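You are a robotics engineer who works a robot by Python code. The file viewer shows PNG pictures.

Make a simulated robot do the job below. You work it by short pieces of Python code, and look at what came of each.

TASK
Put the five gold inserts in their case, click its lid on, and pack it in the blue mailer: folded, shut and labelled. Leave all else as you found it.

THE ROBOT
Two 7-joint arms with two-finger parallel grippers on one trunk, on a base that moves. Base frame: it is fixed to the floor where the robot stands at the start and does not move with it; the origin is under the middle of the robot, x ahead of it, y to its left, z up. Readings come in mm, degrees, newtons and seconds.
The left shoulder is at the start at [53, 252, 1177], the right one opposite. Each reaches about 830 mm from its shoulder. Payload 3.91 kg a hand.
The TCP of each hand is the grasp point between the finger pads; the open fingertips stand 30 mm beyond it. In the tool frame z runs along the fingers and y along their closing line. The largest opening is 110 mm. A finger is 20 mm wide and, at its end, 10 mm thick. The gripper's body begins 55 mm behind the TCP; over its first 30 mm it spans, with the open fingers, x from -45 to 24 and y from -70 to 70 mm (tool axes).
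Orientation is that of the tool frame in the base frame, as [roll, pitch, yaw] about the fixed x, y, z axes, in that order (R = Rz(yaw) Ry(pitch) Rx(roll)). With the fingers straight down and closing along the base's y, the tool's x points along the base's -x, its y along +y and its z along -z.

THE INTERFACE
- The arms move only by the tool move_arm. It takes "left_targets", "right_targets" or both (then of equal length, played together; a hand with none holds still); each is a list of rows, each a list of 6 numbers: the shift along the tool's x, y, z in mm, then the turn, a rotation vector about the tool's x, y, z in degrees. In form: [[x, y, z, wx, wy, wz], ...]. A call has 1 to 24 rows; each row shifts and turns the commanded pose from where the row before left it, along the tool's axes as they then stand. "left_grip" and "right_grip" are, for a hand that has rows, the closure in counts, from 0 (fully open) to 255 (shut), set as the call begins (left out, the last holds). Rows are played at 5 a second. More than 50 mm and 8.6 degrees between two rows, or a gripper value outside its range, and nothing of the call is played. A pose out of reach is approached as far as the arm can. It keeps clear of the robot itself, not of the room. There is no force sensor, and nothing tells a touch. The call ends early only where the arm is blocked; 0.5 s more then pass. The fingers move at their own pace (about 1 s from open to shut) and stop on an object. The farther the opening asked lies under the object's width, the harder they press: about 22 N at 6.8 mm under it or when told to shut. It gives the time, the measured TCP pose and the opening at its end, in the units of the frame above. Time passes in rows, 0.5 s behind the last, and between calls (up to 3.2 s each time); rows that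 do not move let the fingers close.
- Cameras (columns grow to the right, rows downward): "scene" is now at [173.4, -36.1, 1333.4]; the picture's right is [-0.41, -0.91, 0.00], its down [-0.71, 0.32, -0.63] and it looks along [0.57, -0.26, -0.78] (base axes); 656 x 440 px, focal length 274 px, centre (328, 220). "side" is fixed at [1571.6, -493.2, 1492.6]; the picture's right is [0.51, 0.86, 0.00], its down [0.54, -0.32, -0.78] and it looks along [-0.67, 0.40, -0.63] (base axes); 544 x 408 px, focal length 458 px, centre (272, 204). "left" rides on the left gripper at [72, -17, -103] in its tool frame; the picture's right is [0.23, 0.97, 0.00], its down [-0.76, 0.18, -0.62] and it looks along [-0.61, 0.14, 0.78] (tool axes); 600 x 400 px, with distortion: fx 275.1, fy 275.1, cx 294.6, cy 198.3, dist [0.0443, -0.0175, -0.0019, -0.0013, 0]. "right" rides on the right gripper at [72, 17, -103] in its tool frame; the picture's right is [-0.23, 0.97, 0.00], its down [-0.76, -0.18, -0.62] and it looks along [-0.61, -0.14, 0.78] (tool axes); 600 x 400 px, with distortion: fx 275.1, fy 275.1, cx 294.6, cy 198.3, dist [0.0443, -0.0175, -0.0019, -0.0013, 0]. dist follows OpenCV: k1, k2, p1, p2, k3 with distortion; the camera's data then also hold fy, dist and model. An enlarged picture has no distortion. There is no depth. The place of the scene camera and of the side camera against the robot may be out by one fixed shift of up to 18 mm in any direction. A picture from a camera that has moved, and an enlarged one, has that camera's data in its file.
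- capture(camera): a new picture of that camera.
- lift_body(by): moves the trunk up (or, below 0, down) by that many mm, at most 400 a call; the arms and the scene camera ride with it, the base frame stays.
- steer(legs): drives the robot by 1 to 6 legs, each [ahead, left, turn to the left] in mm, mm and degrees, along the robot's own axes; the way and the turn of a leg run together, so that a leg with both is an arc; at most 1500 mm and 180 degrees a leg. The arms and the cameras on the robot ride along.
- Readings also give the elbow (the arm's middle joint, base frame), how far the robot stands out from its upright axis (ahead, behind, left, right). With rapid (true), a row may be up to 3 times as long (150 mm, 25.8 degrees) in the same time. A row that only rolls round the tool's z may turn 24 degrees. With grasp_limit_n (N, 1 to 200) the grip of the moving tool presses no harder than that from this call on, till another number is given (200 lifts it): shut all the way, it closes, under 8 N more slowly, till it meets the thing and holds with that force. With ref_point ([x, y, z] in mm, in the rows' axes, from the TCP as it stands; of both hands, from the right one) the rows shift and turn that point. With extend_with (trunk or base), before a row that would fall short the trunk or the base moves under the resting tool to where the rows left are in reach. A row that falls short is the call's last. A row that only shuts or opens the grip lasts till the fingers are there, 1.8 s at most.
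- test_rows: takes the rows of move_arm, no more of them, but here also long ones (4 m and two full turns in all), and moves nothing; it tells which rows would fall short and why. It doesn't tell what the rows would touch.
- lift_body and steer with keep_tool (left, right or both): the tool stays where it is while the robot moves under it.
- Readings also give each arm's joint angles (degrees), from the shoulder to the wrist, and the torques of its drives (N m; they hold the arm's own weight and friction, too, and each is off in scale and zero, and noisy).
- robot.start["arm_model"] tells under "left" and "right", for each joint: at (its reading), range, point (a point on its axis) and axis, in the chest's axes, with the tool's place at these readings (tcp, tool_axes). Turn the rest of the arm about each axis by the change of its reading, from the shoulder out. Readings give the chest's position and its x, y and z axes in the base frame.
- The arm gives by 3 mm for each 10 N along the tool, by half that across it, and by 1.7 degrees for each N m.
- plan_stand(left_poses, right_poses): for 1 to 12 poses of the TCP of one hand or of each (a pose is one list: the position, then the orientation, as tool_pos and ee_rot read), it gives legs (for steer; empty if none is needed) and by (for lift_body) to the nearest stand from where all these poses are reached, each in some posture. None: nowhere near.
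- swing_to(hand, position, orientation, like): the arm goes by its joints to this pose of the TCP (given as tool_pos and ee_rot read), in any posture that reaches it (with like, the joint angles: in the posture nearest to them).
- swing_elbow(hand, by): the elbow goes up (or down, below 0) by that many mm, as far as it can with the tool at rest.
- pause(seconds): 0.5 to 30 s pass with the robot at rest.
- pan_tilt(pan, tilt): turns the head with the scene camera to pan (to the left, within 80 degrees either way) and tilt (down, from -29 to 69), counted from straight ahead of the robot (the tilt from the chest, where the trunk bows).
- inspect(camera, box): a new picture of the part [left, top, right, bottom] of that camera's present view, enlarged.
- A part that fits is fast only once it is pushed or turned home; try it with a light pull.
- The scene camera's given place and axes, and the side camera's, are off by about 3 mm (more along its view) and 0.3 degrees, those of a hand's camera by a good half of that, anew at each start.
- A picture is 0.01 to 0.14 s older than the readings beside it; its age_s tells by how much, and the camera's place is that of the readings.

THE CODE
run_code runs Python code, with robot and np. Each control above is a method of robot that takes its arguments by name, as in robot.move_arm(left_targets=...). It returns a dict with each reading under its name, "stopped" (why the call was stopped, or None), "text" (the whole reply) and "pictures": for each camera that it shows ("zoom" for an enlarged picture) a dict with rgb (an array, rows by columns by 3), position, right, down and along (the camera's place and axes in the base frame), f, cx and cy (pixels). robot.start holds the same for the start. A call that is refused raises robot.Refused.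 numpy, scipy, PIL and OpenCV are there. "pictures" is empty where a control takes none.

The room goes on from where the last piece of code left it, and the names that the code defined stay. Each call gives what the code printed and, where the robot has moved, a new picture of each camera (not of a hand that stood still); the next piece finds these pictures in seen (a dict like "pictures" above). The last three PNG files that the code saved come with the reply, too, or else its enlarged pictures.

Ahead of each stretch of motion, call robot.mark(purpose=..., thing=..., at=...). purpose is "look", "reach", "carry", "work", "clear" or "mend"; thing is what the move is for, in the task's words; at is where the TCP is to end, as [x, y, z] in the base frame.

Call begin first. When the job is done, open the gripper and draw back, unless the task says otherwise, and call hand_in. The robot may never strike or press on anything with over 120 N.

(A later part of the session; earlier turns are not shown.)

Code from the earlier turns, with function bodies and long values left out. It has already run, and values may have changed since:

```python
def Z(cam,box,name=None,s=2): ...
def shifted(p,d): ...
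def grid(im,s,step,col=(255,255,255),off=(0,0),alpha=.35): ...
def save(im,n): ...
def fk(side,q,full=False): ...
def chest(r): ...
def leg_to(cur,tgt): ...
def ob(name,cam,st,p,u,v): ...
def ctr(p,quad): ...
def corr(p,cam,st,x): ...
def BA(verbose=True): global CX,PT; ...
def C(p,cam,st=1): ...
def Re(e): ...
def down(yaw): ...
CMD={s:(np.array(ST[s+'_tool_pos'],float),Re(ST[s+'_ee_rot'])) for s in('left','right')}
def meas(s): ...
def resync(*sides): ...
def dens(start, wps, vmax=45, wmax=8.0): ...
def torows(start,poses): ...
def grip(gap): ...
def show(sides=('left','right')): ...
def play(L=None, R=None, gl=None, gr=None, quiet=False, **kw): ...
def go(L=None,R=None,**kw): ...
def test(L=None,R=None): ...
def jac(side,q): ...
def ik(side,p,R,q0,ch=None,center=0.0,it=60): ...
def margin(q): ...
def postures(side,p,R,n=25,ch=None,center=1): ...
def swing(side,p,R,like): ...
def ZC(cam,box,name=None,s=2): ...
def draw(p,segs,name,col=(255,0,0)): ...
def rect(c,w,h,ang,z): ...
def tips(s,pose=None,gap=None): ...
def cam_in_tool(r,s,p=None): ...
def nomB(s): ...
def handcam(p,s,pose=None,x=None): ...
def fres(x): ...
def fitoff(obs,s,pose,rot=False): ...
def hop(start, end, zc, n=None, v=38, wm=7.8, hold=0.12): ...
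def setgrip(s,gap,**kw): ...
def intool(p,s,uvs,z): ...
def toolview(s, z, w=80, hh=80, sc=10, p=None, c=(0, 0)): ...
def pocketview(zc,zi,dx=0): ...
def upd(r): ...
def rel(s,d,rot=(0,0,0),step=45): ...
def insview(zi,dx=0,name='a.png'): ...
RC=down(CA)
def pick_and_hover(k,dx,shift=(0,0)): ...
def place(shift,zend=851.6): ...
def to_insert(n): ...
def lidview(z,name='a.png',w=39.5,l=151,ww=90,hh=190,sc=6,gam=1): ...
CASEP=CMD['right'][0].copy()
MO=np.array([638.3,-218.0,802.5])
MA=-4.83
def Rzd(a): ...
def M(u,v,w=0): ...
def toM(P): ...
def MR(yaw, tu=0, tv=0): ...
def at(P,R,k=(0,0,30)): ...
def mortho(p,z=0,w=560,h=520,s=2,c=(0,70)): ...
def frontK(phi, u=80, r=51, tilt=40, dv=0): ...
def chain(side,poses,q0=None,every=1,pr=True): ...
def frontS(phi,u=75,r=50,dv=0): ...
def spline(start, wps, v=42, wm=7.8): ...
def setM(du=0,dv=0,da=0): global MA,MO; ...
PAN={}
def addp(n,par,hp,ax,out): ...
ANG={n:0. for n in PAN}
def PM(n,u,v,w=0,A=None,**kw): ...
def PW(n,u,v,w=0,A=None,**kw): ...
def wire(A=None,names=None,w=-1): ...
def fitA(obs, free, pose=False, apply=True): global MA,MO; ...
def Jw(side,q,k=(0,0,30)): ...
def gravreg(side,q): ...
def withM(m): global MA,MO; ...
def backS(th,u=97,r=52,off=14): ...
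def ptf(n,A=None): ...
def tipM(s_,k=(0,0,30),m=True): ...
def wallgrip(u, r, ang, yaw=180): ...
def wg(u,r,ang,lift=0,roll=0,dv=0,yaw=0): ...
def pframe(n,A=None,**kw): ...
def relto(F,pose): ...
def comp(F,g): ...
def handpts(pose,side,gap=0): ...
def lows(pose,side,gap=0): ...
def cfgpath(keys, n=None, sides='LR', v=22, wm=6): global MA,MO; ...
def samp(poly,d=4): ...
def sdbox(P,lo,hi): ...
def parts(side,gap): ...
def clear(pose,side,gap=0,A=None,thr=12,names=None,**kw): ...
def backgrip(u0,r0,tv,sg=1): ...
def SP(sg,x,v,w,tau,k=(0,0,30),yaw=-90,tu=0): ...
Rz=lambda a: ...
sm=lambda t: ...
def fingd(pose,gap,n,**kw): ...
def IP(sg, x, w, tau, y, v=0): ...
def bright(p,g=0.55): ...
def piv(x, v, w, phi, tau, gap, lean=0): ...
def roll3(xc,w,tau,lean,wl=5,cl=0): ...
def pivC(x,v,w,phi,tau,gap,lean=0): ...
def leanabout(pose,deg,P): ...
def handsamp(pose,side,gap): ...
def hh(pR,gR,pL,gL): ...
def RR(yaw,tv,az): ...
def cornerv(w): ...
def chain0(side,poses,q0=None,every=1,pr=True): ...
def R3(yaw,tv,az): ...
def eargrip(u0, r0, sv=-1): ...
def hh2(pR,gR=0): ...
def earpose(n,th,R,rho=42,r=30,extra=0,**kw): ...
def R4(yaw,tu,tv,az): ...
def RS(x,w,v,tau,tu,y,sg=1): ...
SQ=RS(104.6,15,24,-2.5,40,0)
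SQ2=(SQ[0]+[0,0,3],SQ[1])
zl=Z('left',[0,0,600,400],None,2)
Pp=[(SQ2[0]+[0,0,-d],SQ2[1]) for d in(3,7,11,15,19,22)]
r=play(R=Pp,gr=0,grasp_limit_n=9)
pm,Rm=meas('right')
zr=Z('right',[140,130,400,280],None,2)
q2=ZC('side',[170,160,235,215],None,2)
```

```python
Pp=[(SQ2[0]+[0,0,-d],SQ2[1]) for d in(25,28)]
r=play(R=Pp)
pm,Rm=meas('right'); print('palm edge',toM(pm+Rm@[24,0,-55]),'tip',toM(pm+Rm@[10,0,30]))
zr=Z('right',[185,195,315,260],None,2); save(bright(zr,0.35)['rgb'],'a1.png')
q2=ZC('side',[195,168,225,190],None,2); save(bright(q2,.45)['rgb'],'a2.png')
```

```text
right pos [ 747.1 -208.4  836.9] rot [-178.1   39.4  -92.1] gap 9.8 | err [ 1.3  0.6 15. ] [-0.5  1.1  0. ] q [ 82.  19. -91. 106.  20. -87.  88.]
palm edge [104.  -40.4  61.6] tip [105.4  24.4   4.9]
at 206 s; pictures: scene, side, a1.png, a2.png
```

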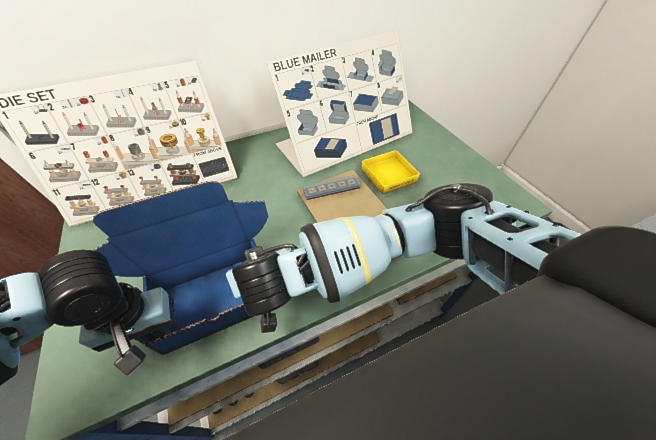

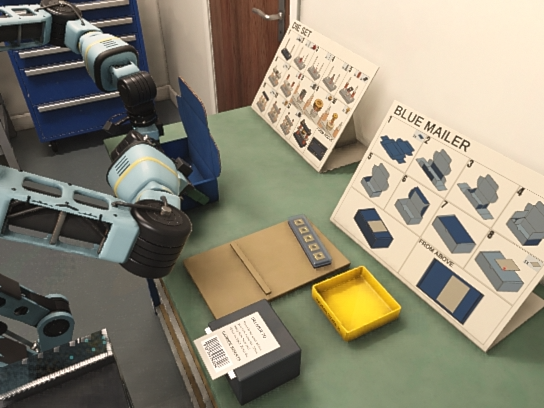

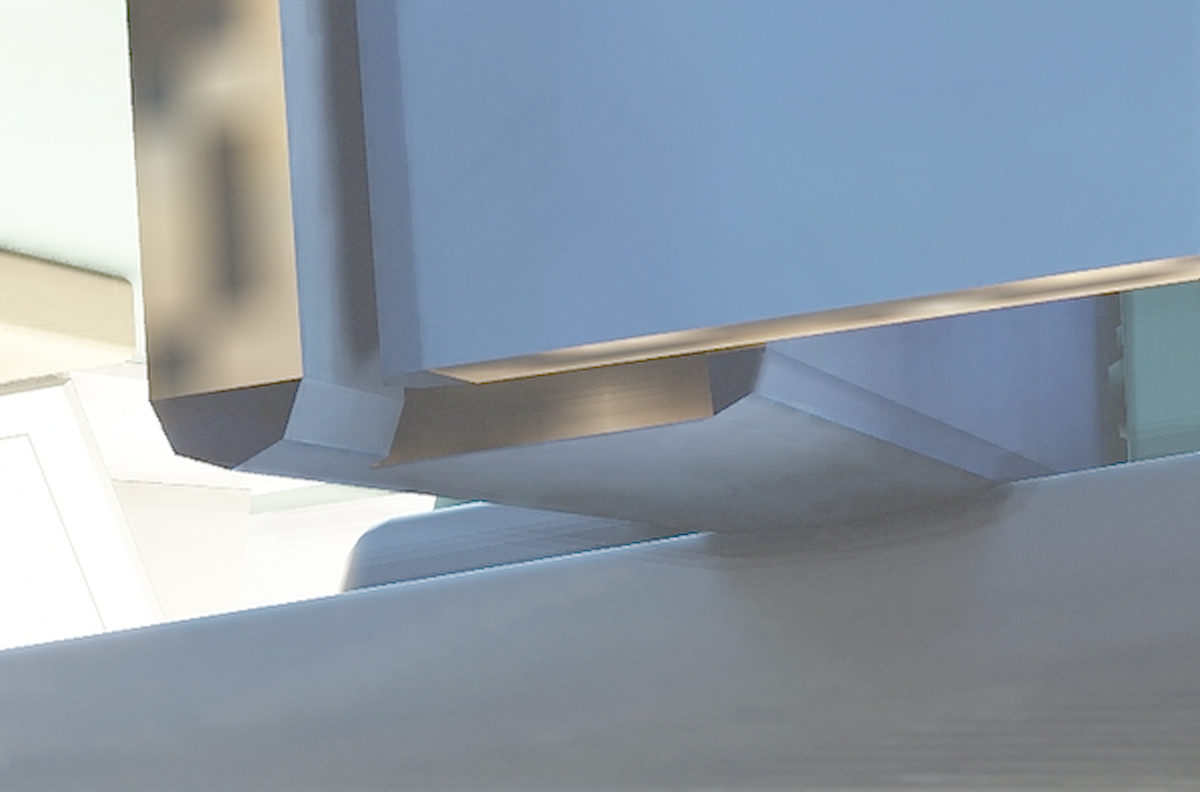

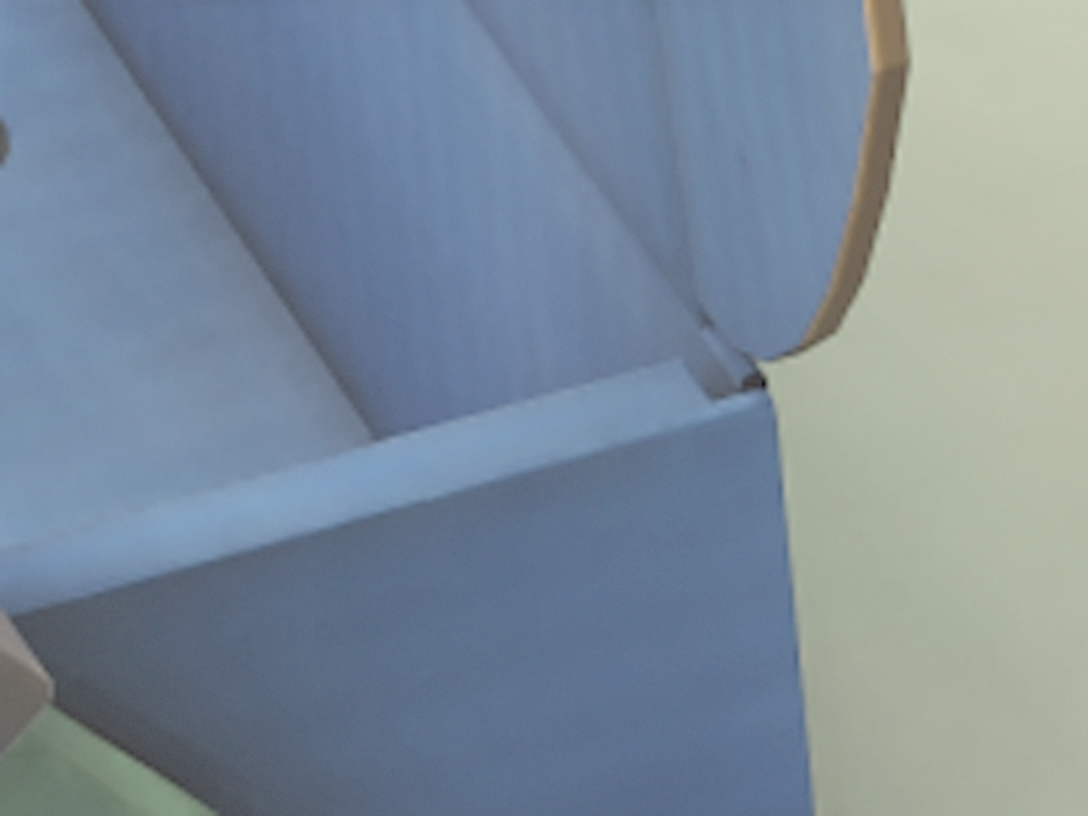

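```python
setM(1.6,0.3,0); ANG.update(strR=90,inR=90,outR=90,lid=0)
xl=-tipM('left',(0,0,-10))[0]; print(xl,tipM('left'))
print('left pad corner',toM(CMD['left'][0]+CMD['left'][1]@[10,0,30]))
TL=[RS(xl+1.5,w,v,t,tu,0,-1) for w,v,t,tu in[(9,-46,-0.7,5),(14,-36,-1,11),(17,-24,-1.3,17.5),(19,-11,-1.6,24),(20,2,-1.9,30),(20,14,-2.2,35.5),(19,24,-2.5,40)]]
for w in TL: print(toM(w[0]+w[1]@[24,0,-55]),clear(w,'left',15,thr=8,names=['front','back','lid','base','strL']),hh(meas('right'),10,w,15))
print(chain0('left',TL,every=3)); print(test(L=TL))
Rh=(SQ2[0]+[0,0,-16],SQ2[1])
robot.mark(purpose='work',thing='top of the left side wall of the blue mailer',at=list(map(float,TL[-1][0])))
play(R=[(SQ2[0]+[0,0,-22],SQ2[1]),Rh],gr=0,grasp_limit_n=200,quiet=True)
play(L=[CMD['left']]+TL,gl=15); show(['right'])
zl=Z('left',[200,110,460,260],None,2); save(bright(zl,0.35)['rgb'],'a1.png')
zr=Z('right',[185,195,315,260],None,2); save(bright(zr,0.35)['rgb'],'a2.png')
```

```text
107.23652543677015 [-107.6  -40.7    5. ]
left pad corner [-108.5  -52.2    1.5]
[-107.7  -67.4   92.5] {'sh+:strL': 7.3, 'sh-:strL': -0.8} ('body', 68.1)
[-107.3  -66.    94.8] {'sh+:strL': 7.1, 'sh-:strL': -0.6} ('body', 67.5)
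[-107.   -62.9   93.8] {'sh+:strL': 7.0, 'sh-:strL': -0.4} ('body', 67.1)
[-106.7  -58.4   90.9] {'sh+:strL': 6.8, 'sh-:strL': -0.2} ('body', 66.5)
[-106.5  -52.6   86.6] {'sh+:strL': 6.6, 'sh-:strL': -0.0} ('body', 65.9)
[-106.4  -46.8   81. ] {'sh+:strL': 6.3, 'sh-:strL': 0.2} ('body', 65.5)
[-106.3  -41.4   75.1] {'sh+:strL': 6.1, 'sh-:strL': 0.5, 'body:strL': 7.7} ('body', 64.8)
0 [ 102.   42. -104.  114.   69.  -74.   77.] 0.0 elbow [ 252. -347. 1123.] wrist [ 534. -264. 1031.]
3 [ 102.   43. -107.  121.   45.  -74.   89.] 0.0 elbow [ 246. -351. 1122.] wrist [ 535. -300. 1026.]
6 [  98.   43. -109.  121.   23.  -75.   97.] 0.0 elbow [ 249. -353. 1105.] wrist [ 536. -319.  996.]
(array([  98.3,   42.7, -109.3,  121.1,   23.4,  -74.9,   96.9]), 1105)
every row is in reach
left pos [ 536.1 -196.8  851. ] rot [176.1  39.5 -96. ] gap 15.2 | err [-0.9 -0.4  0.1] [-0.4  0.5 -0.1] q [  99.   42. -110.  121.   24.  -75.   97.]
right pos [ 747.4 -206.5  837.1] rot [-177.9   39.2  -92.7] gap 9.3 | err [1.6 2.5 3.2] [-0.7  0.9 -0.7] q [ 82.  19. -92. 106.  20. -88.  89.]
at 209 s; pictures: scene, left, side, a1.png, a2.png
```

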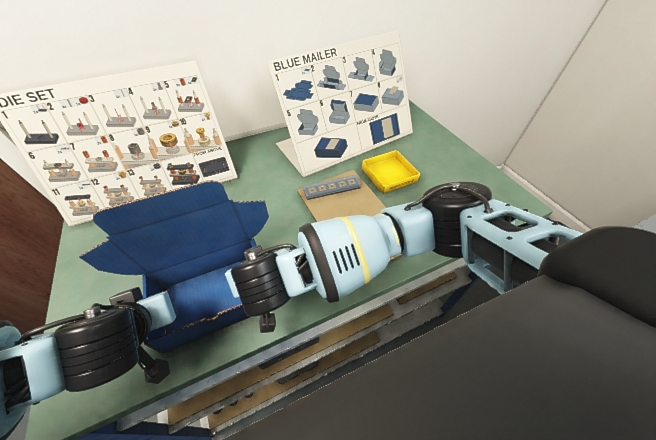

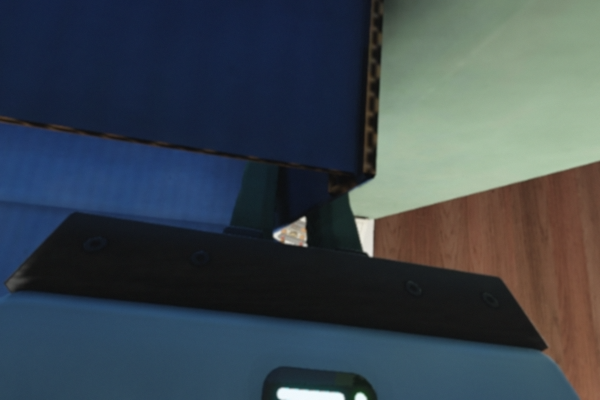

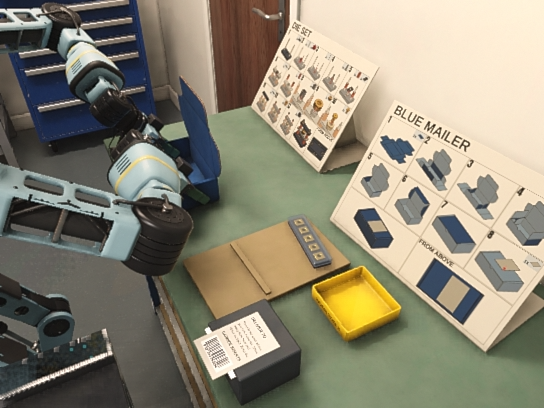

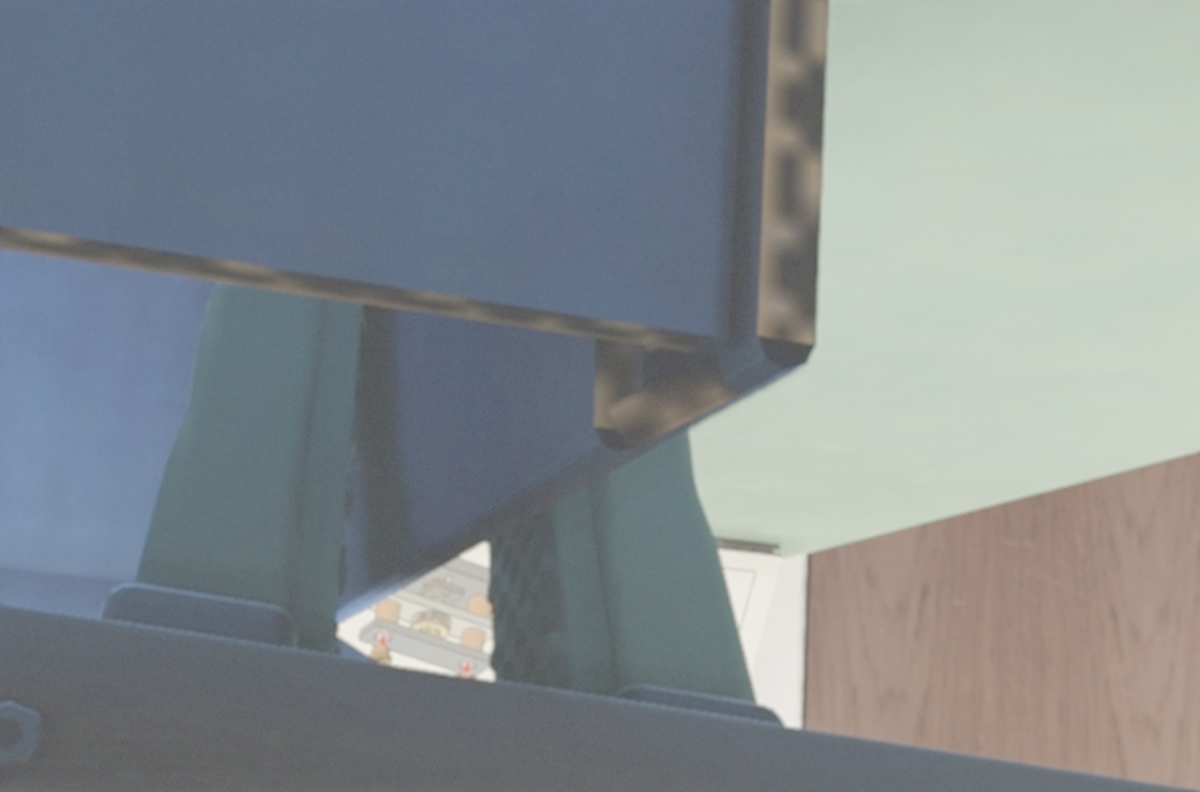

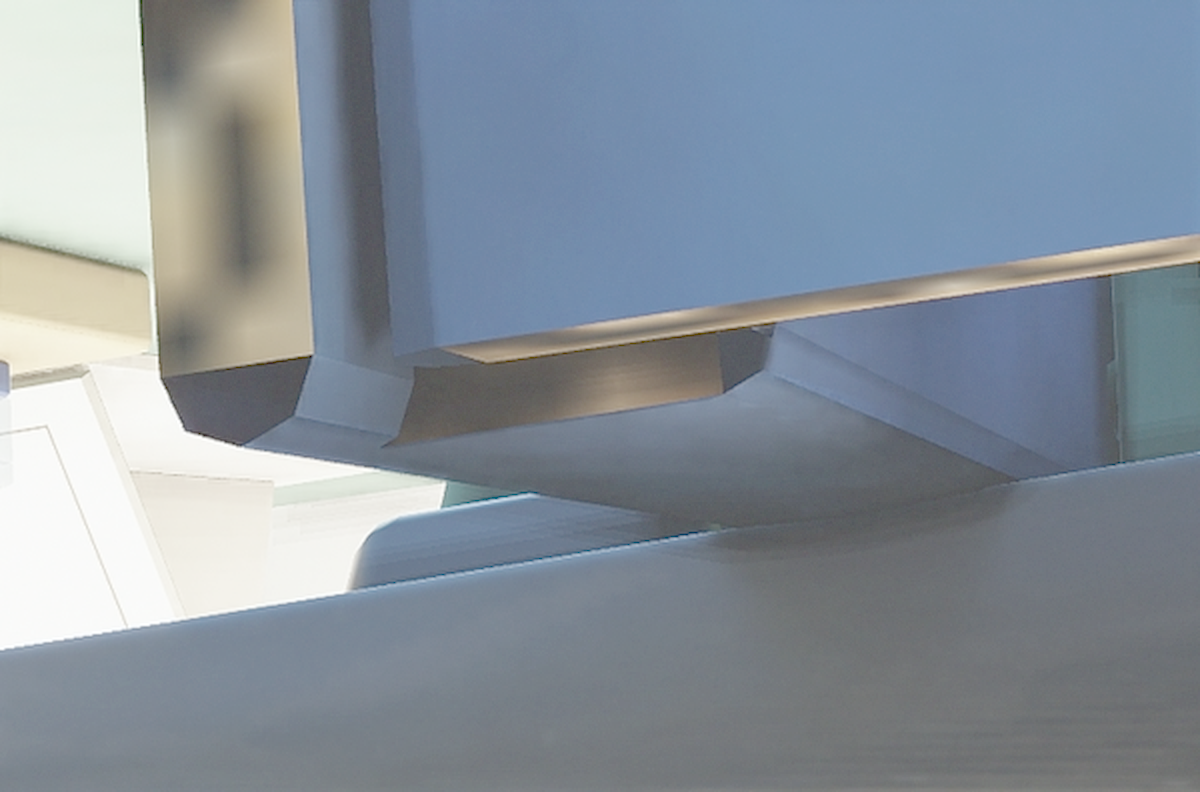

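```python
SL=RS(xl+1.0,19,24,-2.5,40,0,-1)
play(L=[SL,SL,SL,SL],gl=0,grasp_limit_n=10)
Pp=[(SL[0]+[0,0,-d],SL[1]) for d in(4,8,12,16,20,23,26)]
r=play(L=Pp)
pm,Rm=meas('left'); print('palm edge',toM(pm+Rm@[24,0,-55]),'tip',toM(pm+Rm@[10,0,30]))
zl=Z('left',[270,185,400,255],None,2); save(bright(zl,0.35)['rgb'],'a1.png'); show(['right'])
```

```text
left pos [ 536.5 -197.1  850.5] rot [176.5  39.5 -96.1] gap 10.7 | err [-1.  -0.6 -0.4] [-0.4  0.2 -0.5] q [  99.   42. -110.  121.   24.  -75.   97.]
left pos [ 537.9 -195.6  837.1] rot [177.4  39.1 -95.6] gap 10.7 | err [ 0.4  0.9 12.2] [-0.9 -0.4 -0.6] q [  97.   42. -109.  119.   23.  -73.   96.]
palm edge [-106.2  -40.1   62.1] tip [-107.5   24.5    5. ]
right pos [ 746.7 -206.3  836. ] rot [-178.    38.9  -92.6] gap 9.3 | err [0.9 2.7 2.1] [-1.   1.  -0.5] q [ 82.  19. -91. 106.  21. -87.  89.]
at 212 s; pictures: scene, left, side, a1.png
```

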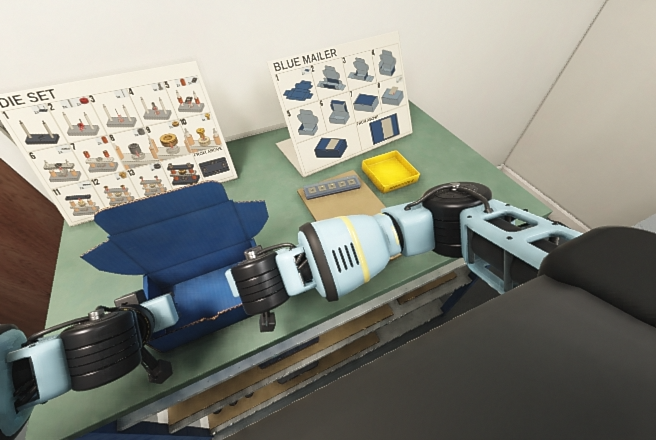

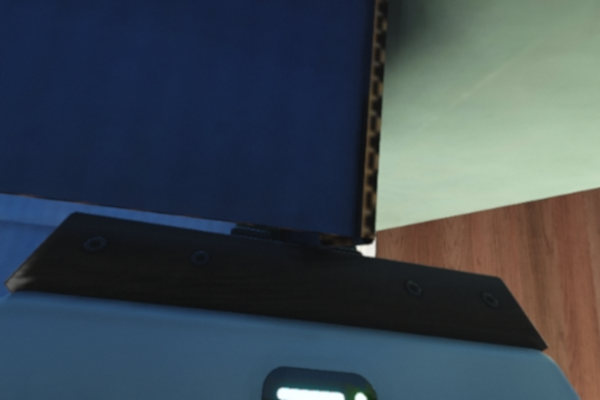

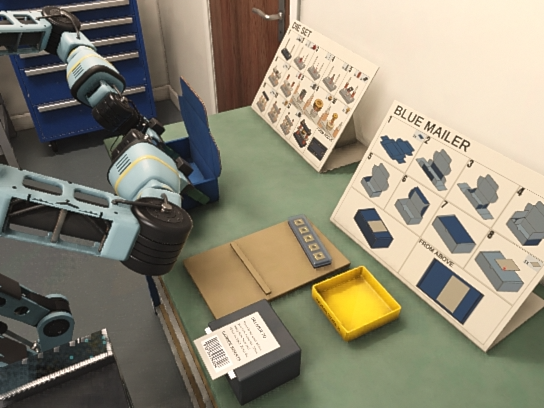

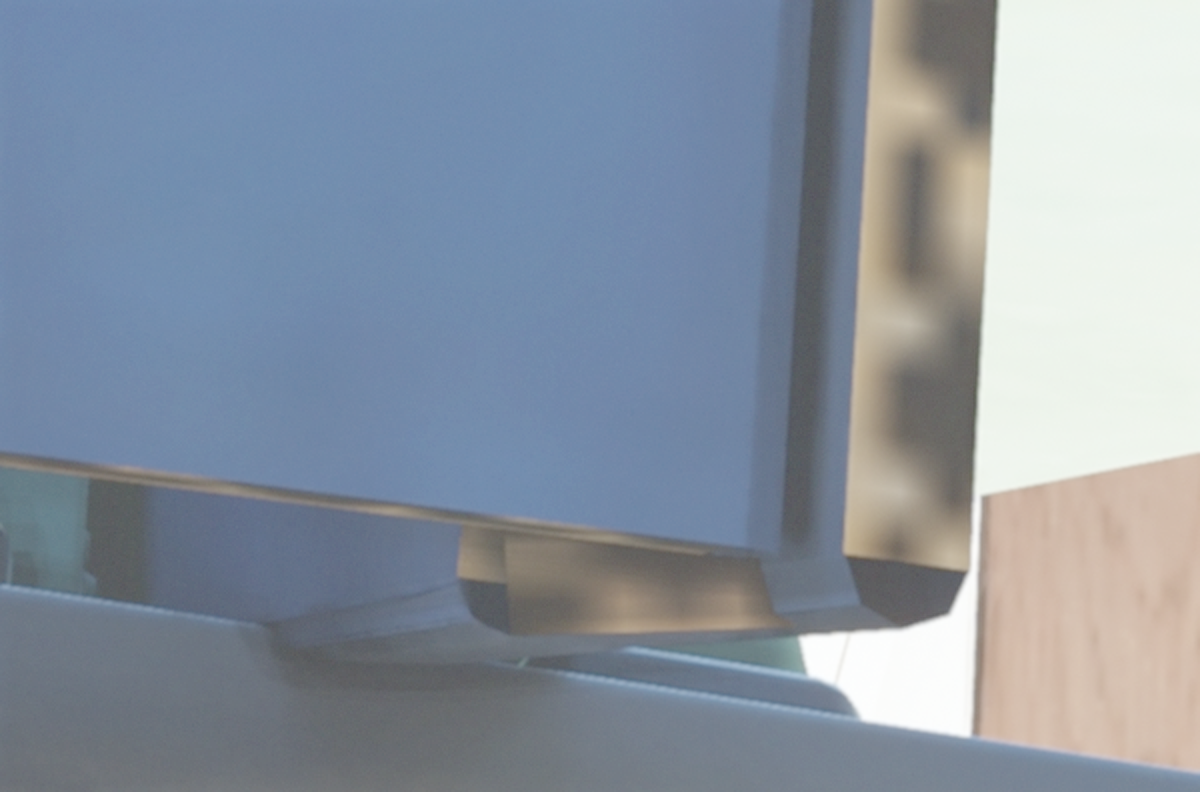

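```python
r=play(L=[(SL[0]+[0,0,-d],SL[1]) for d in(29,31.5)])
pm,Rm=meas('left'); print('palm edge',toM(pm+Rm@[24,0,-55]),'tip',toM(pm+Rm@[10,0,30]))
zl=Z('left',[270,185,400,255],None,2); save(bright(zl,0.35)['rgb'],'a1.png')
```

```text
left pos [ 536.8 -196.3  835.9] rot [177.5  38.4 -95.7] gap 10.7 | err [-0.7  0.2 16.5] [-1.6 -0.4 -0.7] q [  97.   42. -109.  119.   24.  -72.   96.]
palm edge [-107.4  -40.5   61.6] tip [-108.5   23.3    3.7]
at 213 s; pictures: scene, side, a1.png
```

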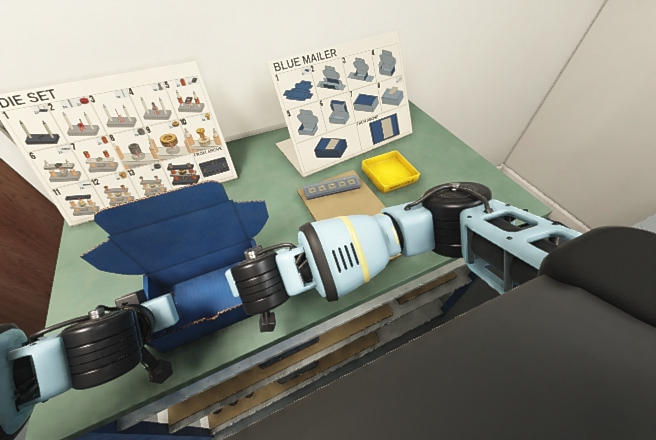

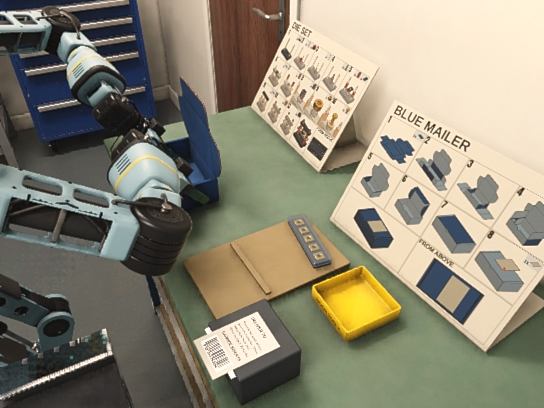

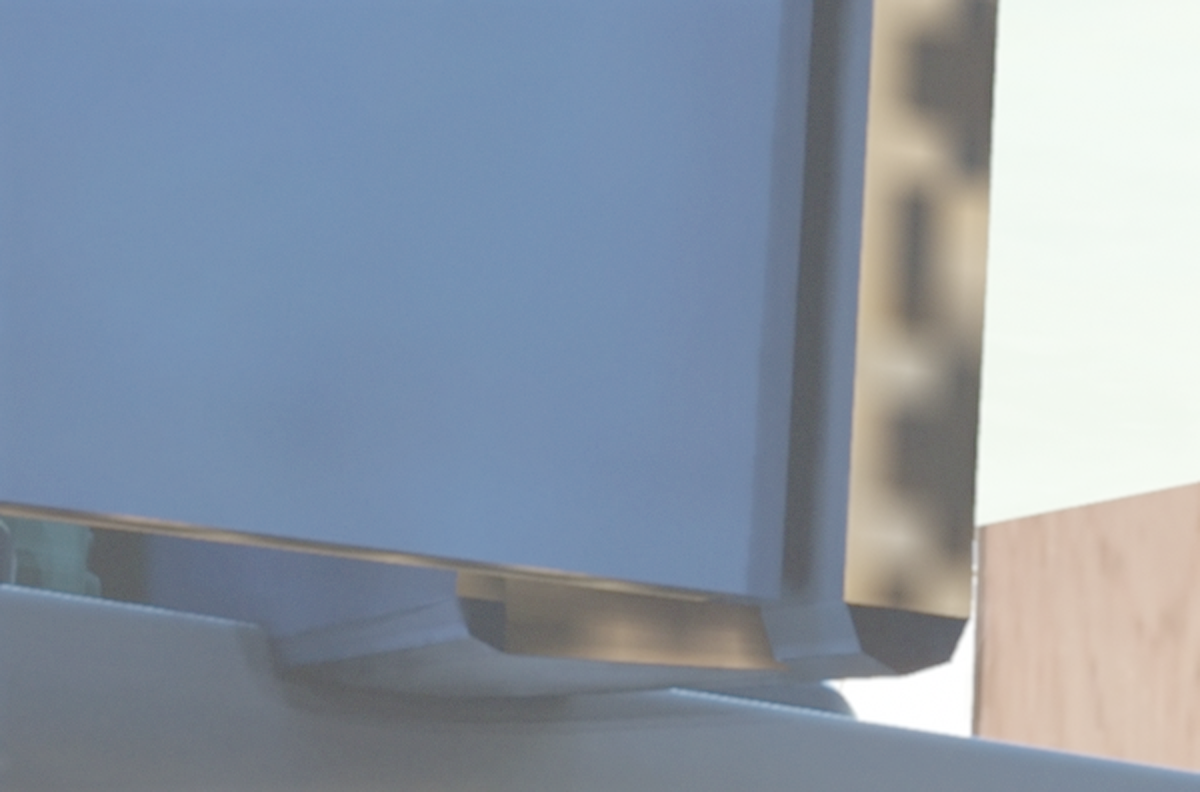

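```python
ANG.update(strL=90,inL=90,outL=90,feL=90,beL=90,feR=90,beR=90,front=89,back=89,flR=0,flL=0,lid=0,tuck=0)
def flapgrip(rho,s,tilt,sg):
    # pose in the flap's frame; fingertips rho from the crease, s from the lid's hinge; camera on the outer side
    t=np.radians(tilt); z=np.array([-sg*np.sin(t),-np.cos(t),0]); x=np.array([sg*np.cos(t),-np.sin(t),0]); R=np.c_[x,np.cross(z,x),z]
    return (np.array([sg*(97.8+rho),129.5+s,-1.25])-30*z,R)
for rho,s,tilt in[(30,88,15),(32,86,12),(28,90,20)]:
    GR_=flapgrip(rho,s,tilt,1); GL_=flapgrip(rho,s,tilt,-1)
    seq=[dict(flR=a,flL=a,lid=0) for a in(0,15,30,45,60,75,93)]+[dict(flR=93,flL=93,lid=a) for a in(10,20,30,40,50)]
    Rs=[comp(pframe('flR',**k),GR_) for k in seq]; Ls=[comp(pframe('flL',**k),GL_) for k in seq]
    print('==',rho,s,tilt)
    for k,r_,l_ in zip(seq,Rs,Ls):
        c={n:x for n,x in clear(r_,'right',2.5,thr=12,**k).items() if not(n.endswith('flR') and n[:2] in('ti','sh'))}
        print(k['flR'],k['lid'],c,hh(r_,2.5,l_,2.5))
    if tilt==15:
        for side,PP in(('right',Rs),('left',Ls)):
            ps_=postures(side,*PP[0],n=14); print([(np.round(q).astype(int).tolist(),int(P[3][2])) for q,P in ps_[:4]])
        print(chain0('right',Rs,q0=[85,25,-75,90,80,-90,-40],every=2)); print(chain0('left',Ls,q0=[100,40,-100,100,85,-80,-20],every=2))
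```

```text
== 30 88 15
0 0 {} ('bump', 216.3)
15 0 {} ('bump', 207.9)
30 0 {} ('body', 175.8)
45 0 {} ('body', 137.7)
60 0 {} ('body', 103.6)
75 0 {} ('body', 75.8)
93 0 {'bump:tuck': 10.1} ('body', 47.2)
93 10 {'bump:tuck': 10.1} ('body', 47.2)
93 20 {'bump:tuck': 10.1} ('body', 47.2)
93 30 {'bump:tuck': 10.1} ('body', 47.2)
93 40 {'bump:tuck': 10.1} ('body', 47.2)
93 50 {'bump:tuck': 10.1} ('body', 47.2)
[([105, 24, -81, 84, 91, -83, -32], 1141), ([119, 23, -103, 84, -73, 69, 146], 1209)]
[([115, 44, -97, 91, -77, 75, 136], 1188), ([103, 44, -78, 91, 94, -85, -42], 1141), ([-43, 143, 51, 91, 124, -58, -52], 1275)]
0 [ 96.  21. -68.  84.  82. -92. -32.] 0.0 elbow [1054. -357. 1099.] wrist [ 832. -153. 1165.]
2 [ 94.  23. -68.  95.  74. -91.   5.] 0.0 elbow [1066. -364. 1092.] wrist [ 818. -196. 1166.]
4 [ 94.  21. -69. 100.  66. -96.  41.] 0.0 elbow [1051. -360. 1087.] wrist [ 785. -226. 1166.]
6 [  94.   14.  -69.   97.   59. -105.   75.] 0.0 elbow [1010. -348. 1082.] wrist [ 736. -235. 1166.]
8 [  90.   18.  -79.  116.   38. -103.   89.] 0.0 elbow [1032. -361. 1062.] wrist [ 730. -333. 1120.]
10 [  87.   18.  -95.  124.   10. -105.   99.] 0.0 elbow [1032. -372. 1038.] wrist [ 726. -409. 1043.]
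11 [  86.   17. -103.  123.   -5. -107.  104.] 0.0 elbow [1026. -377. 1025.] wrist [ 724. -436.  996.]
(array([  85.5,   16.7, -103.3,  123.2,   -4.8, -106.9,  103.8]), 1025)
0 [109.  44. -88.  91.  99. -80. -43.] 0.0 elbow [ 243. -347. 1166.] wrist [ 463. -131. 1165.]
2 [111.  48. -90. 102.  91. -75.  -5.] 0.0 elbow [ 225. -360. 1172.] wrist [ 472. -175. 1166.]
4 [112.  47. -92. 110.  82. -76.  35.] 0.0 elbow [ 231. -356. 1177.] wrist [ 502. -209. 1166.]
6 [113.  40. -93. 111.  76. -84.  75.] 0.0 elbow [ 262. -335. 1181.] wrist [ 549. -224. 1166.]
8 [ 110.   45. -100.  130.   48.  -83.   95.] 0.0 elbow [ 239. -350. 1165.] wrist [ 544. -322. 1120.]
10 [ 102.   44. -111.  139.   11.  -92.  109.] 0.0 elbow [ 243. -353. 1119.] wrist [ 539. -398. 1043.]
11 [  96.   42. -117.  138.   -8.  -98.  113.] 0.0 elbow [ 252. -354. 1091.] wrist [ 538. -425.  996.]
(array([  96.1,   41.5, -117.3,  137.9,   -8. ,  -97.6,  112.8]), 1091)
== 32 86 12
0 0 {} ('bump', 209.8)
15 0 {} ('bump', 201.7)
30 0 {} ('body', 171.2)
45 0 {} ('body', 134.0)
60 0 {} ('body', 101.0)
75 0 {'bump:tuck': 10.0} ('body', 74.4)
93 0 {'bump:tuck': 5.9} ('body', 47.7)
93 10 {'bump:tuck': 5.9} ('body', 47.7)
93 20 {'bump:tuck': 5.9} ('body', 47.7)
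93 30 {'bump:tuck': 5.9} ('body', 47.7)
93 40 {'bump:tuck': 5.9} ('body', 47.7)
93 50 {'bump:tuck': 5.9} ('body', 47.7)
== 28 90 20
0 0 {} ('bump', 230.0)
15 0 {} ('bump', 221.2)
30 0 {} ('body', 185.6)
45 0 {} ('body', 145.8)
60 0 {} ('body', 109.3)
75 0 {} ('body', 78.7)
93 0 {} ('body', 46.3)
93 10 {} ('body', 46.3)
93 20 {} ('body', 46.3)
93 30 {} ('body', 46.3)
93 40 {} ('body', 46.3)
93 50 {} ('body', 46.3)
at 213 s; pictures: none, as the robot has not moved
```

```python
import time
print(ANG); print(PAN); print(MO,MA)
print(CMD); print(meas('left'),meas('right'))
```

```text
{'base': 0.0, 'front': 89, 'back': 89, 'lid': 0, 'tuck': 0, 'feL': 90, 'beL': 90, 'outL': 90, 'strL': 90, 'inL': 90, 'flL': 0, 'feR': 90, 'beR': 90, 'outR': 90, 'strR': 90, 'inR': 90, 'flR': 0, 'pitch': 0, 'roll': 0, 'lift': 0}
{'base': (None, array([0., 0.]), array([1., 0.]), array([[-107.5,  -66.5],
       [ 107.5,  -66.5],
       [ 107.5,   66.5],
       [-107.5,   66.5]])), 'front': ('base', array([  0. , -66.5]), array([-1.,  0.]), array([[-105.3,  -66.5],
       [-105.3, -129.5],
       [ -10.5, -129.5],
       [  -7. , -122. ],
       [   0. , -119. ],
       [   7. , -122. ],
       [  10.5, -129.5],
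       [ 105.3, -129.5],
       [ 105.3,  -66.5]])), 'back': ('base', array([ 0. , 66.5]), array([1., 0.]), array([[-105.3,   66.5],
       [-105.3,  129.5],
       [ 105.3,  129.5],
       [ 105.3,   66.5]])), 'lid': ('back', array([  0. , 129.5]), array([1., 0.]), array([[-97.8, 129.5],
       [-97.8, 259. ],
       [ 97.8, 259. ],
       [ 97.8, 129.5]])), 'tuck': ('lid', array([  0., 259.]), array([1., 0.]), array([[-92.5, 259. ],
       [-92.5, 297. ],
       [-87. , 310. ],
       [-74. , 315.5],
       [ 74. , 315.5],
       [ 87. , 310. ],
       [ 92.5, 297. ],
       [ 92.5, 259. ]])), 'feL': ('front', array([-105.3,    0. ]), array([0., 1.]), array([[-105.3,  -70. ],
       [-163. ,  -70. ],
       [-167.5,  -74. ],
       [-167.5, -112. ],
       [-143. , -125.5],
       [-105.3, -127.5]])), 'beL': ('back', array([-105.3,    0. ]), array([0., 1.]), array([[-105.3,   70. ],
       [-163. ,   70. ],
       [-167.5,   74. ],
       [-167.5,  112. ],
       [-143. ,  125.5],
       [-105.3,  127.5]])), 'outL': ('base', array([-107.5,    0. ]), array([0., 1.]), array([[-107.5,  -67.5],
       [-172. ,  -67.5],
       [-172. ,   67.5],
       [-107.5,   67.5]])), 'strL': ('outL', array([-172.,    0.]), array([0., 1.]), array([[-172. ,  -63.5],
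       [-178.5,  -63.5],
       [-178.5,   63.5],
       [-172. ,   63.5]])), 'inL': ('strL', array([-178.5,    0. ]), array([0., 1.]), array([[-178.5,  -63.5],
       [-239. ,  -61. ],
       [-239. ,  -47. ],
       [-242.5,  -45. ],
       [-242.5,  -25. ],
       [-239. ,  -23. ],
       [-239. ,   23. ],
       [-242.5,   25. ],
       [-242.5,   45. ],
       [-239. ,   47. ],
       [-239. ,   61. ],
       [-178.5,   63.5]])), 'flL': ('lid', array([-97.8,   0. ]), array([0., 1.]), array([[ -97.8,  131.5],
       [-110. ,  135. ],
       [-121. ,  143. ],
       [-135. ,  160. ],
       [-150.5,  186. ],
       [-150.5,  233. ],
       [ -97.8,  251.5]])), 'feR': ('front', array([105.3,   0. ]), array([ 0., -1.]), array([[ 105.3,  -70. ],
       [ 163. ,  -70. ],
       [ 167.5,  -74. ],
       [ 167.5, -112. ],
       [ 143. , -125.5],
       [ 105.3, -127.5]])), 'beR': ('back', array([105.3,   0. ]), array([ 0., -1.]), array([[105.3,  70. ],
       [163. ,  70. ],
       [167.5,  74. ],
       [167.5, 112. ],
       [143. , 125.5],
       [105.3, 127.5]])), 'outR': ('base', array([107.5,   0. ]), array([ 0., -1.]), array([[107.5, -67.5],
       [172. , -67.5],
       [172. ,  67.5],
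       [107.5,  67.5]])), 'strR': ('outR', array([172.,   0.]), array([ 0., -1.]), array([[172. , -63.5],
       [178.5, -63.5],
       [178.5,  63.5],
       [172. ,  63.5]])), 'inR': ('strR', array([178.5,   0. ]), array([ 0., -1.]), array([[178.5, -63.5],
       [239. , -61. ],
       [239. , -47. ],
       [242.5, -45. ],
       [242.5, -25. ],
       [239. , -23. ],
       [239. ,  23. ],
       [242.5,  25. ],
       [242.5,  45. ],
       [239. ,  47. ],
       [239. ,  61. ],
       [178.5,  63.5]])), 'flR': ('lid', array([97.8,  0. ]), array([ 0., -1.]), array([[ 97.8, 131.5],
       [110. , 135. ],
       [121. , 143. ],
       [135. , 160. ],
       [150.5, 186. ],
       [150.5, 233. ],
       [ 97.8, 251.5]]))}
[ 643.5 -215.1  802.5] -3.366040186131789
{'left': (array([ 537.5, -196.5,  819.4]), array([[-0.1, -1. ,  0. ],
       [-0.8,  0.1,  0.6],
       [-0.6,  0. , -0.8]])), 'right': (array([ 745.8, -209. ,  833.9]), array([[-0. , -1. ,  0.1],
       [-0.8,  0.1,  0.6],
       [-0.6, -0. , -0.8]]))}
(array([ 536.8, -196.3,  835.9]), array([[-0.1, -1. ,  0. ],
       [-0.8,  0.1,  0.6],
       [-0.6,  0. , -0.8]])) (array([ 746.8, -206.5,  836.1]), array([[-0. , -1. ,  0.1],
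       [-0.8,  0.1,  0.6],
       [-0.6, -0. , -0.8]]))
at 213 s; pictures: none, as the robot has not moved
```

```python
for c in ['scene','side','left','right']:
    r=robot.capture(camera=c); p=r['pictures'][c]
    globals()['P_'+c]=p
from PIL import Image
im=Image.new('RGB',(1256,840))
im.paste(Image.fromarray(P_scene['rgb']),(0,0)); im.paste(Image.fromarray(P_side['rgb']),(660,0))
im.paste(Image.fromarray(P_left['rgb']),(0,440)); im.paste(Image.fromarray(P_right['rgb']),(656,440))
im.save('all.png')
```

```text
at 213 s; pictures: all.png
```

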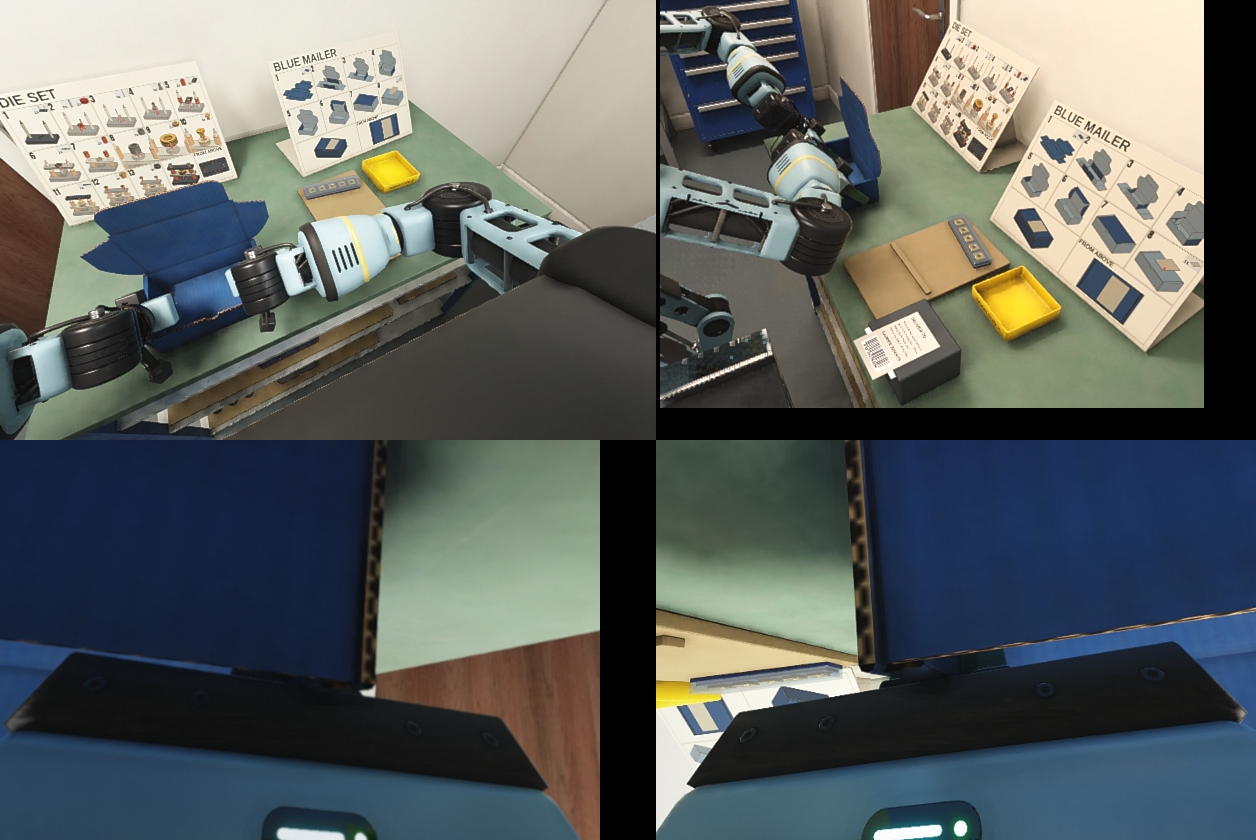

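```python
b0=Z('scene',[110,230,290,365],'b0.png',1)
b1=Z('left',[250,170,450,300],None,1); b2=Z('right',[150,160,350,290],None,1)
save(np.hstack([bright(b1)['rgb'] if isinstance(bright(b1),dict) else bright(b1),bright(b2)['rgb'] if isinstance(bright(b2),dict) else bright(b2)]),'b1.png')
print(tipM('left'),tipM('right'))
print(SL,SQ2)
```

```text
[-108.2   31.2    9.9] [103.4  33.5  10.3]
(array([ 537.5, -196.5,  850.9]), array([[-0.1, -1. ,  0. ],
       [-0.8,  0.1,  0.6],
       [-0.6,  0. , -0.8]])) (array([ 745.8, -209. ,  849.9]), array([[-0. , -1. ,  0.1],
       [-0.8,  0.1,  0.6],
       [-0.6, -0. , -0.8]]))
at 213 s; pictures: b0.png, b1.png
```

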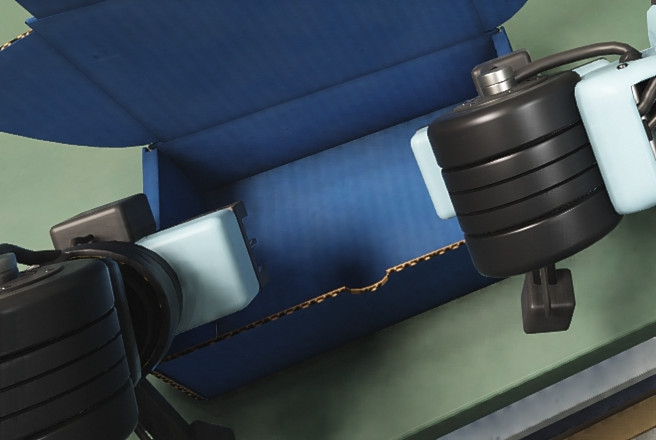

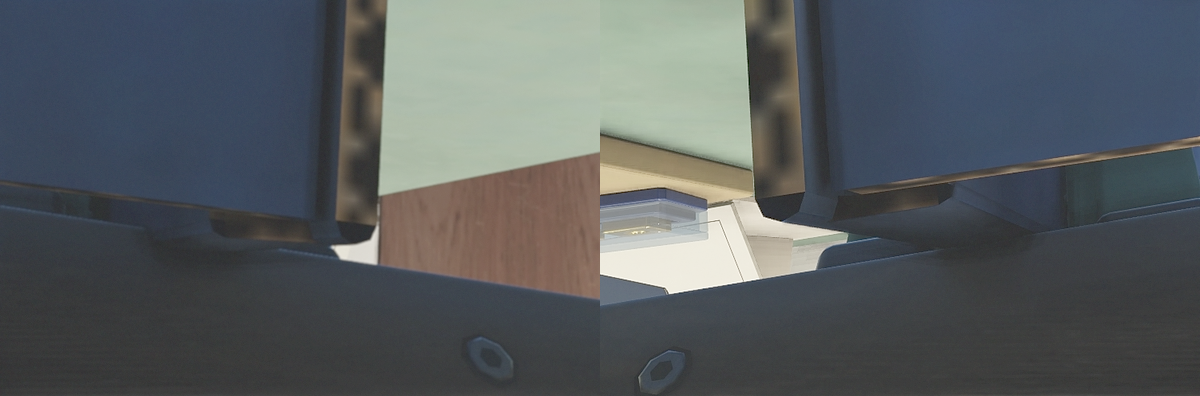

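```python
mL,mR=meas('left'),meas('right')
L0=(CMD['left'][0]+[0,0,14.5],CMD['left'][1]); R0=CMD['right']
upv=np.array([0,0,1.])
L1=(L0[0]+upv*12-L0[1][:,2]*22,L0[1]); R1=(R0[0]+upv*12-R0[1][:,2]*22,R0[1])
robot.mark(purpose='clear',thing='side walls of the blue mailer',at=[float(x) for x in R1[0]])
r=play(L=[L0,L0],R=[R0,R0],gl=34,gr=34,grasp_limit_n=200)
r=go(L=[(L1[0],L1[1],16)],R=[(R1[0],R1[1],16)])
b0=Z('scene',[110,230,290,365],'b0.png',1)
```

```text
left pos [ 537.3 -196.3  836.1] rot [176.   38.9 -95.8] gap 33.8 | err [-0.2  0.2  2.2] [-1.   0.7  0.1] q [  98.   42. -110.  120.   24.  -74.   97.]
right pos [ 748.1 -206.6  838.3] rot [-176.8   39.5  -91.5] gap 34.2 | err [2.3 2.4 4.4] [-0.5  0.1 -0.2] q [ 83.  19. -92. 106.  20. -88.  89.]
left pos [ 537.  -209.5  862. ] rot [175.7  39.4 -95.9] gap 33.8 | err [-0.4  1.1 -0.7] [-0.5  0.8  0.2] q [  99.   43. -109.  125.   25.  -78.   97.]
right pos [ 745.7 -222.3  863.8] rot [-176.5   40.   -91.3] gap 34.2 | err [1.5 0.8 1.1] [ 0.  -0.2 -0.2] q [ 83.  19. -90. 111.  21. -94.  89.]
at 216 s; pictures: scene, right, left, side, b0.png
```

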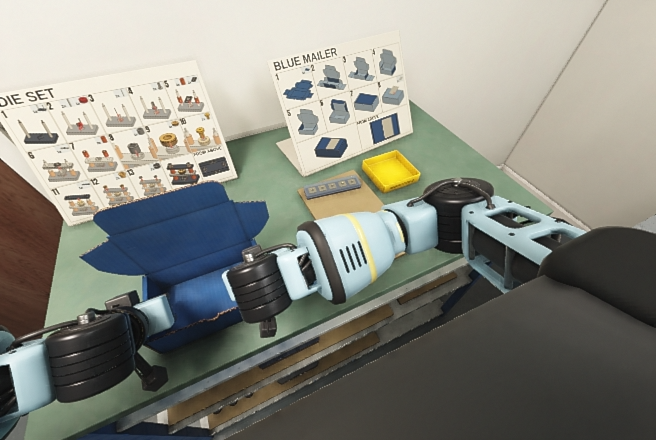

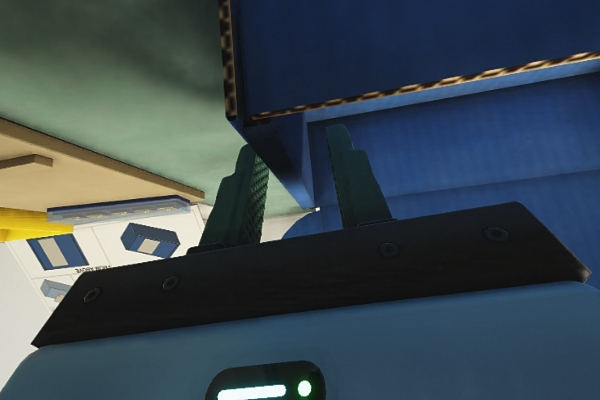

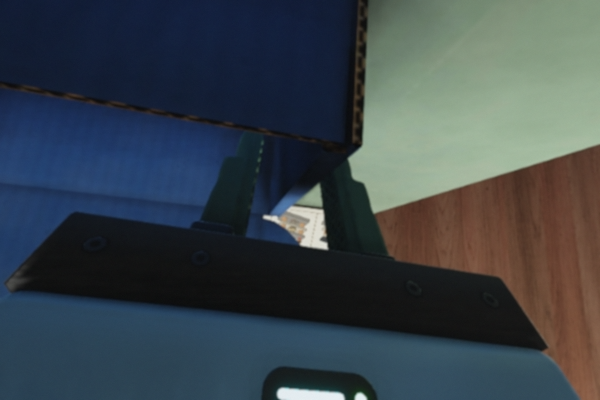

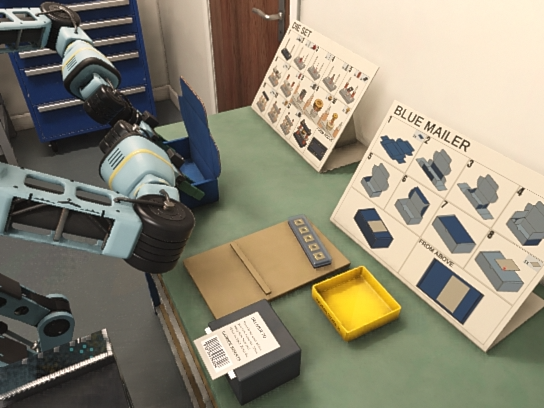

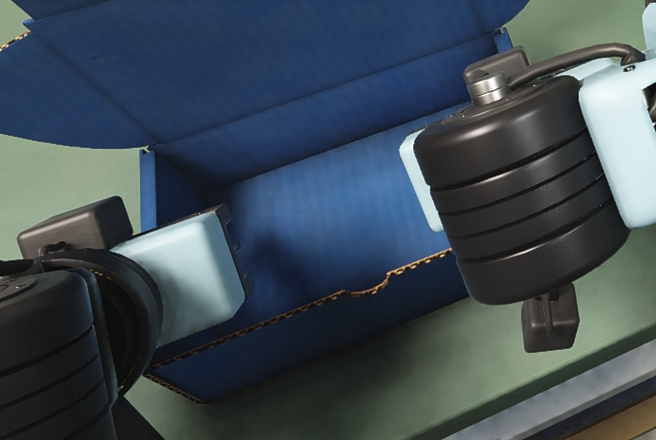

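```python
c1=Z('left',[230,100,400,240],None,1); c2=Z('right',[200,80,370,220],None,1)
save(np.hstack([bright(c1,.5)['rgb'],bright(c2,.5)['rgb']]),'c1.png')
c3=Z('scene',[125,260,195,310],None,1); c4=Z('side',[150,120,230,210],None,1)
save(bright(c3)['rgb'],'c3.png'); save(bright(c4)['rgb'],'c4.png')
```

```text
at 216 s; pictures: c1.png, c3.png, c4.png
```

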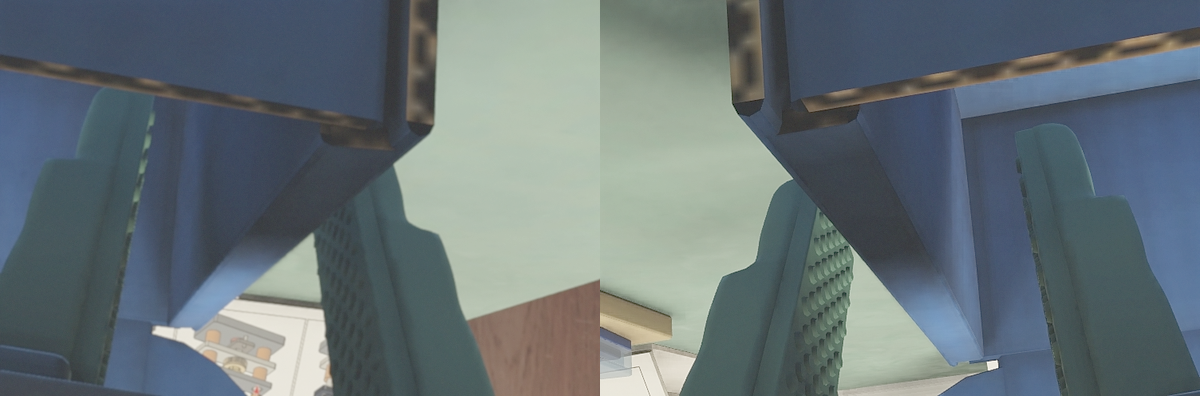

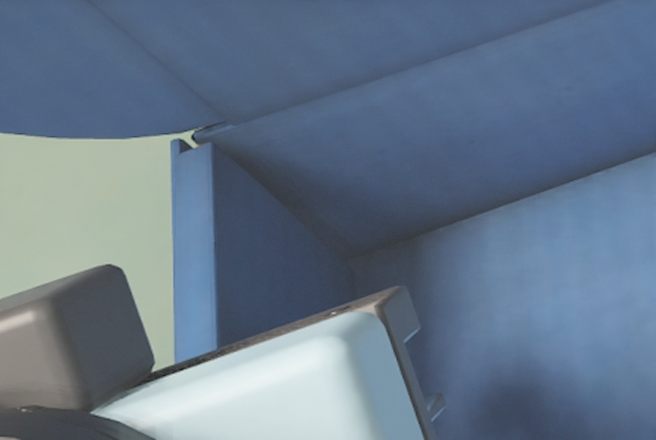

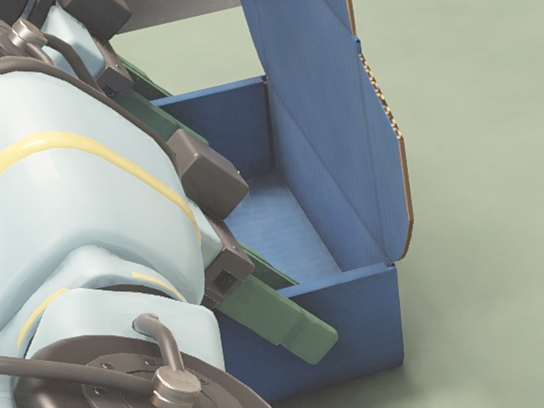

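```python
print(CASEP,RC)
def casewire(c,yaw,z0=811.3,z1=827.5,L=151,W=39.5):
    Rz=Rzd(yaw); cs=[(-1,-1),(1,-1),(1,1),(-1,1),(-1,-1)]
    return [[np.array([c[0],c[1],z])+Rz@np.array([a*L/2,b*W/2,0]) for a,b in cs] for z in (z0,z1)]
s1=ZC('scene',[290,160,380,220],None,1); s2=ZC('side',[270,205,350,275],None,2)
draw(s1,casewire((1000.5,-60),-11.6),'k1.png'); draw(s2,casewire((1000.5,-60),-11.6),'k2.png')
s3=ZC('scene',[70,170,300,370],None,2)
draw(s3,wire(),'k3.png',(255,255,0))
```

```text
[1000.5  -60.1  853.2] [[ 1.  -0.2 -0. ]
 [-0.2 -1.  -0. ]
 [ 0.   0.  -1. ]]
at 216 s; pictures: k1.png, k2.png, k3.png
```

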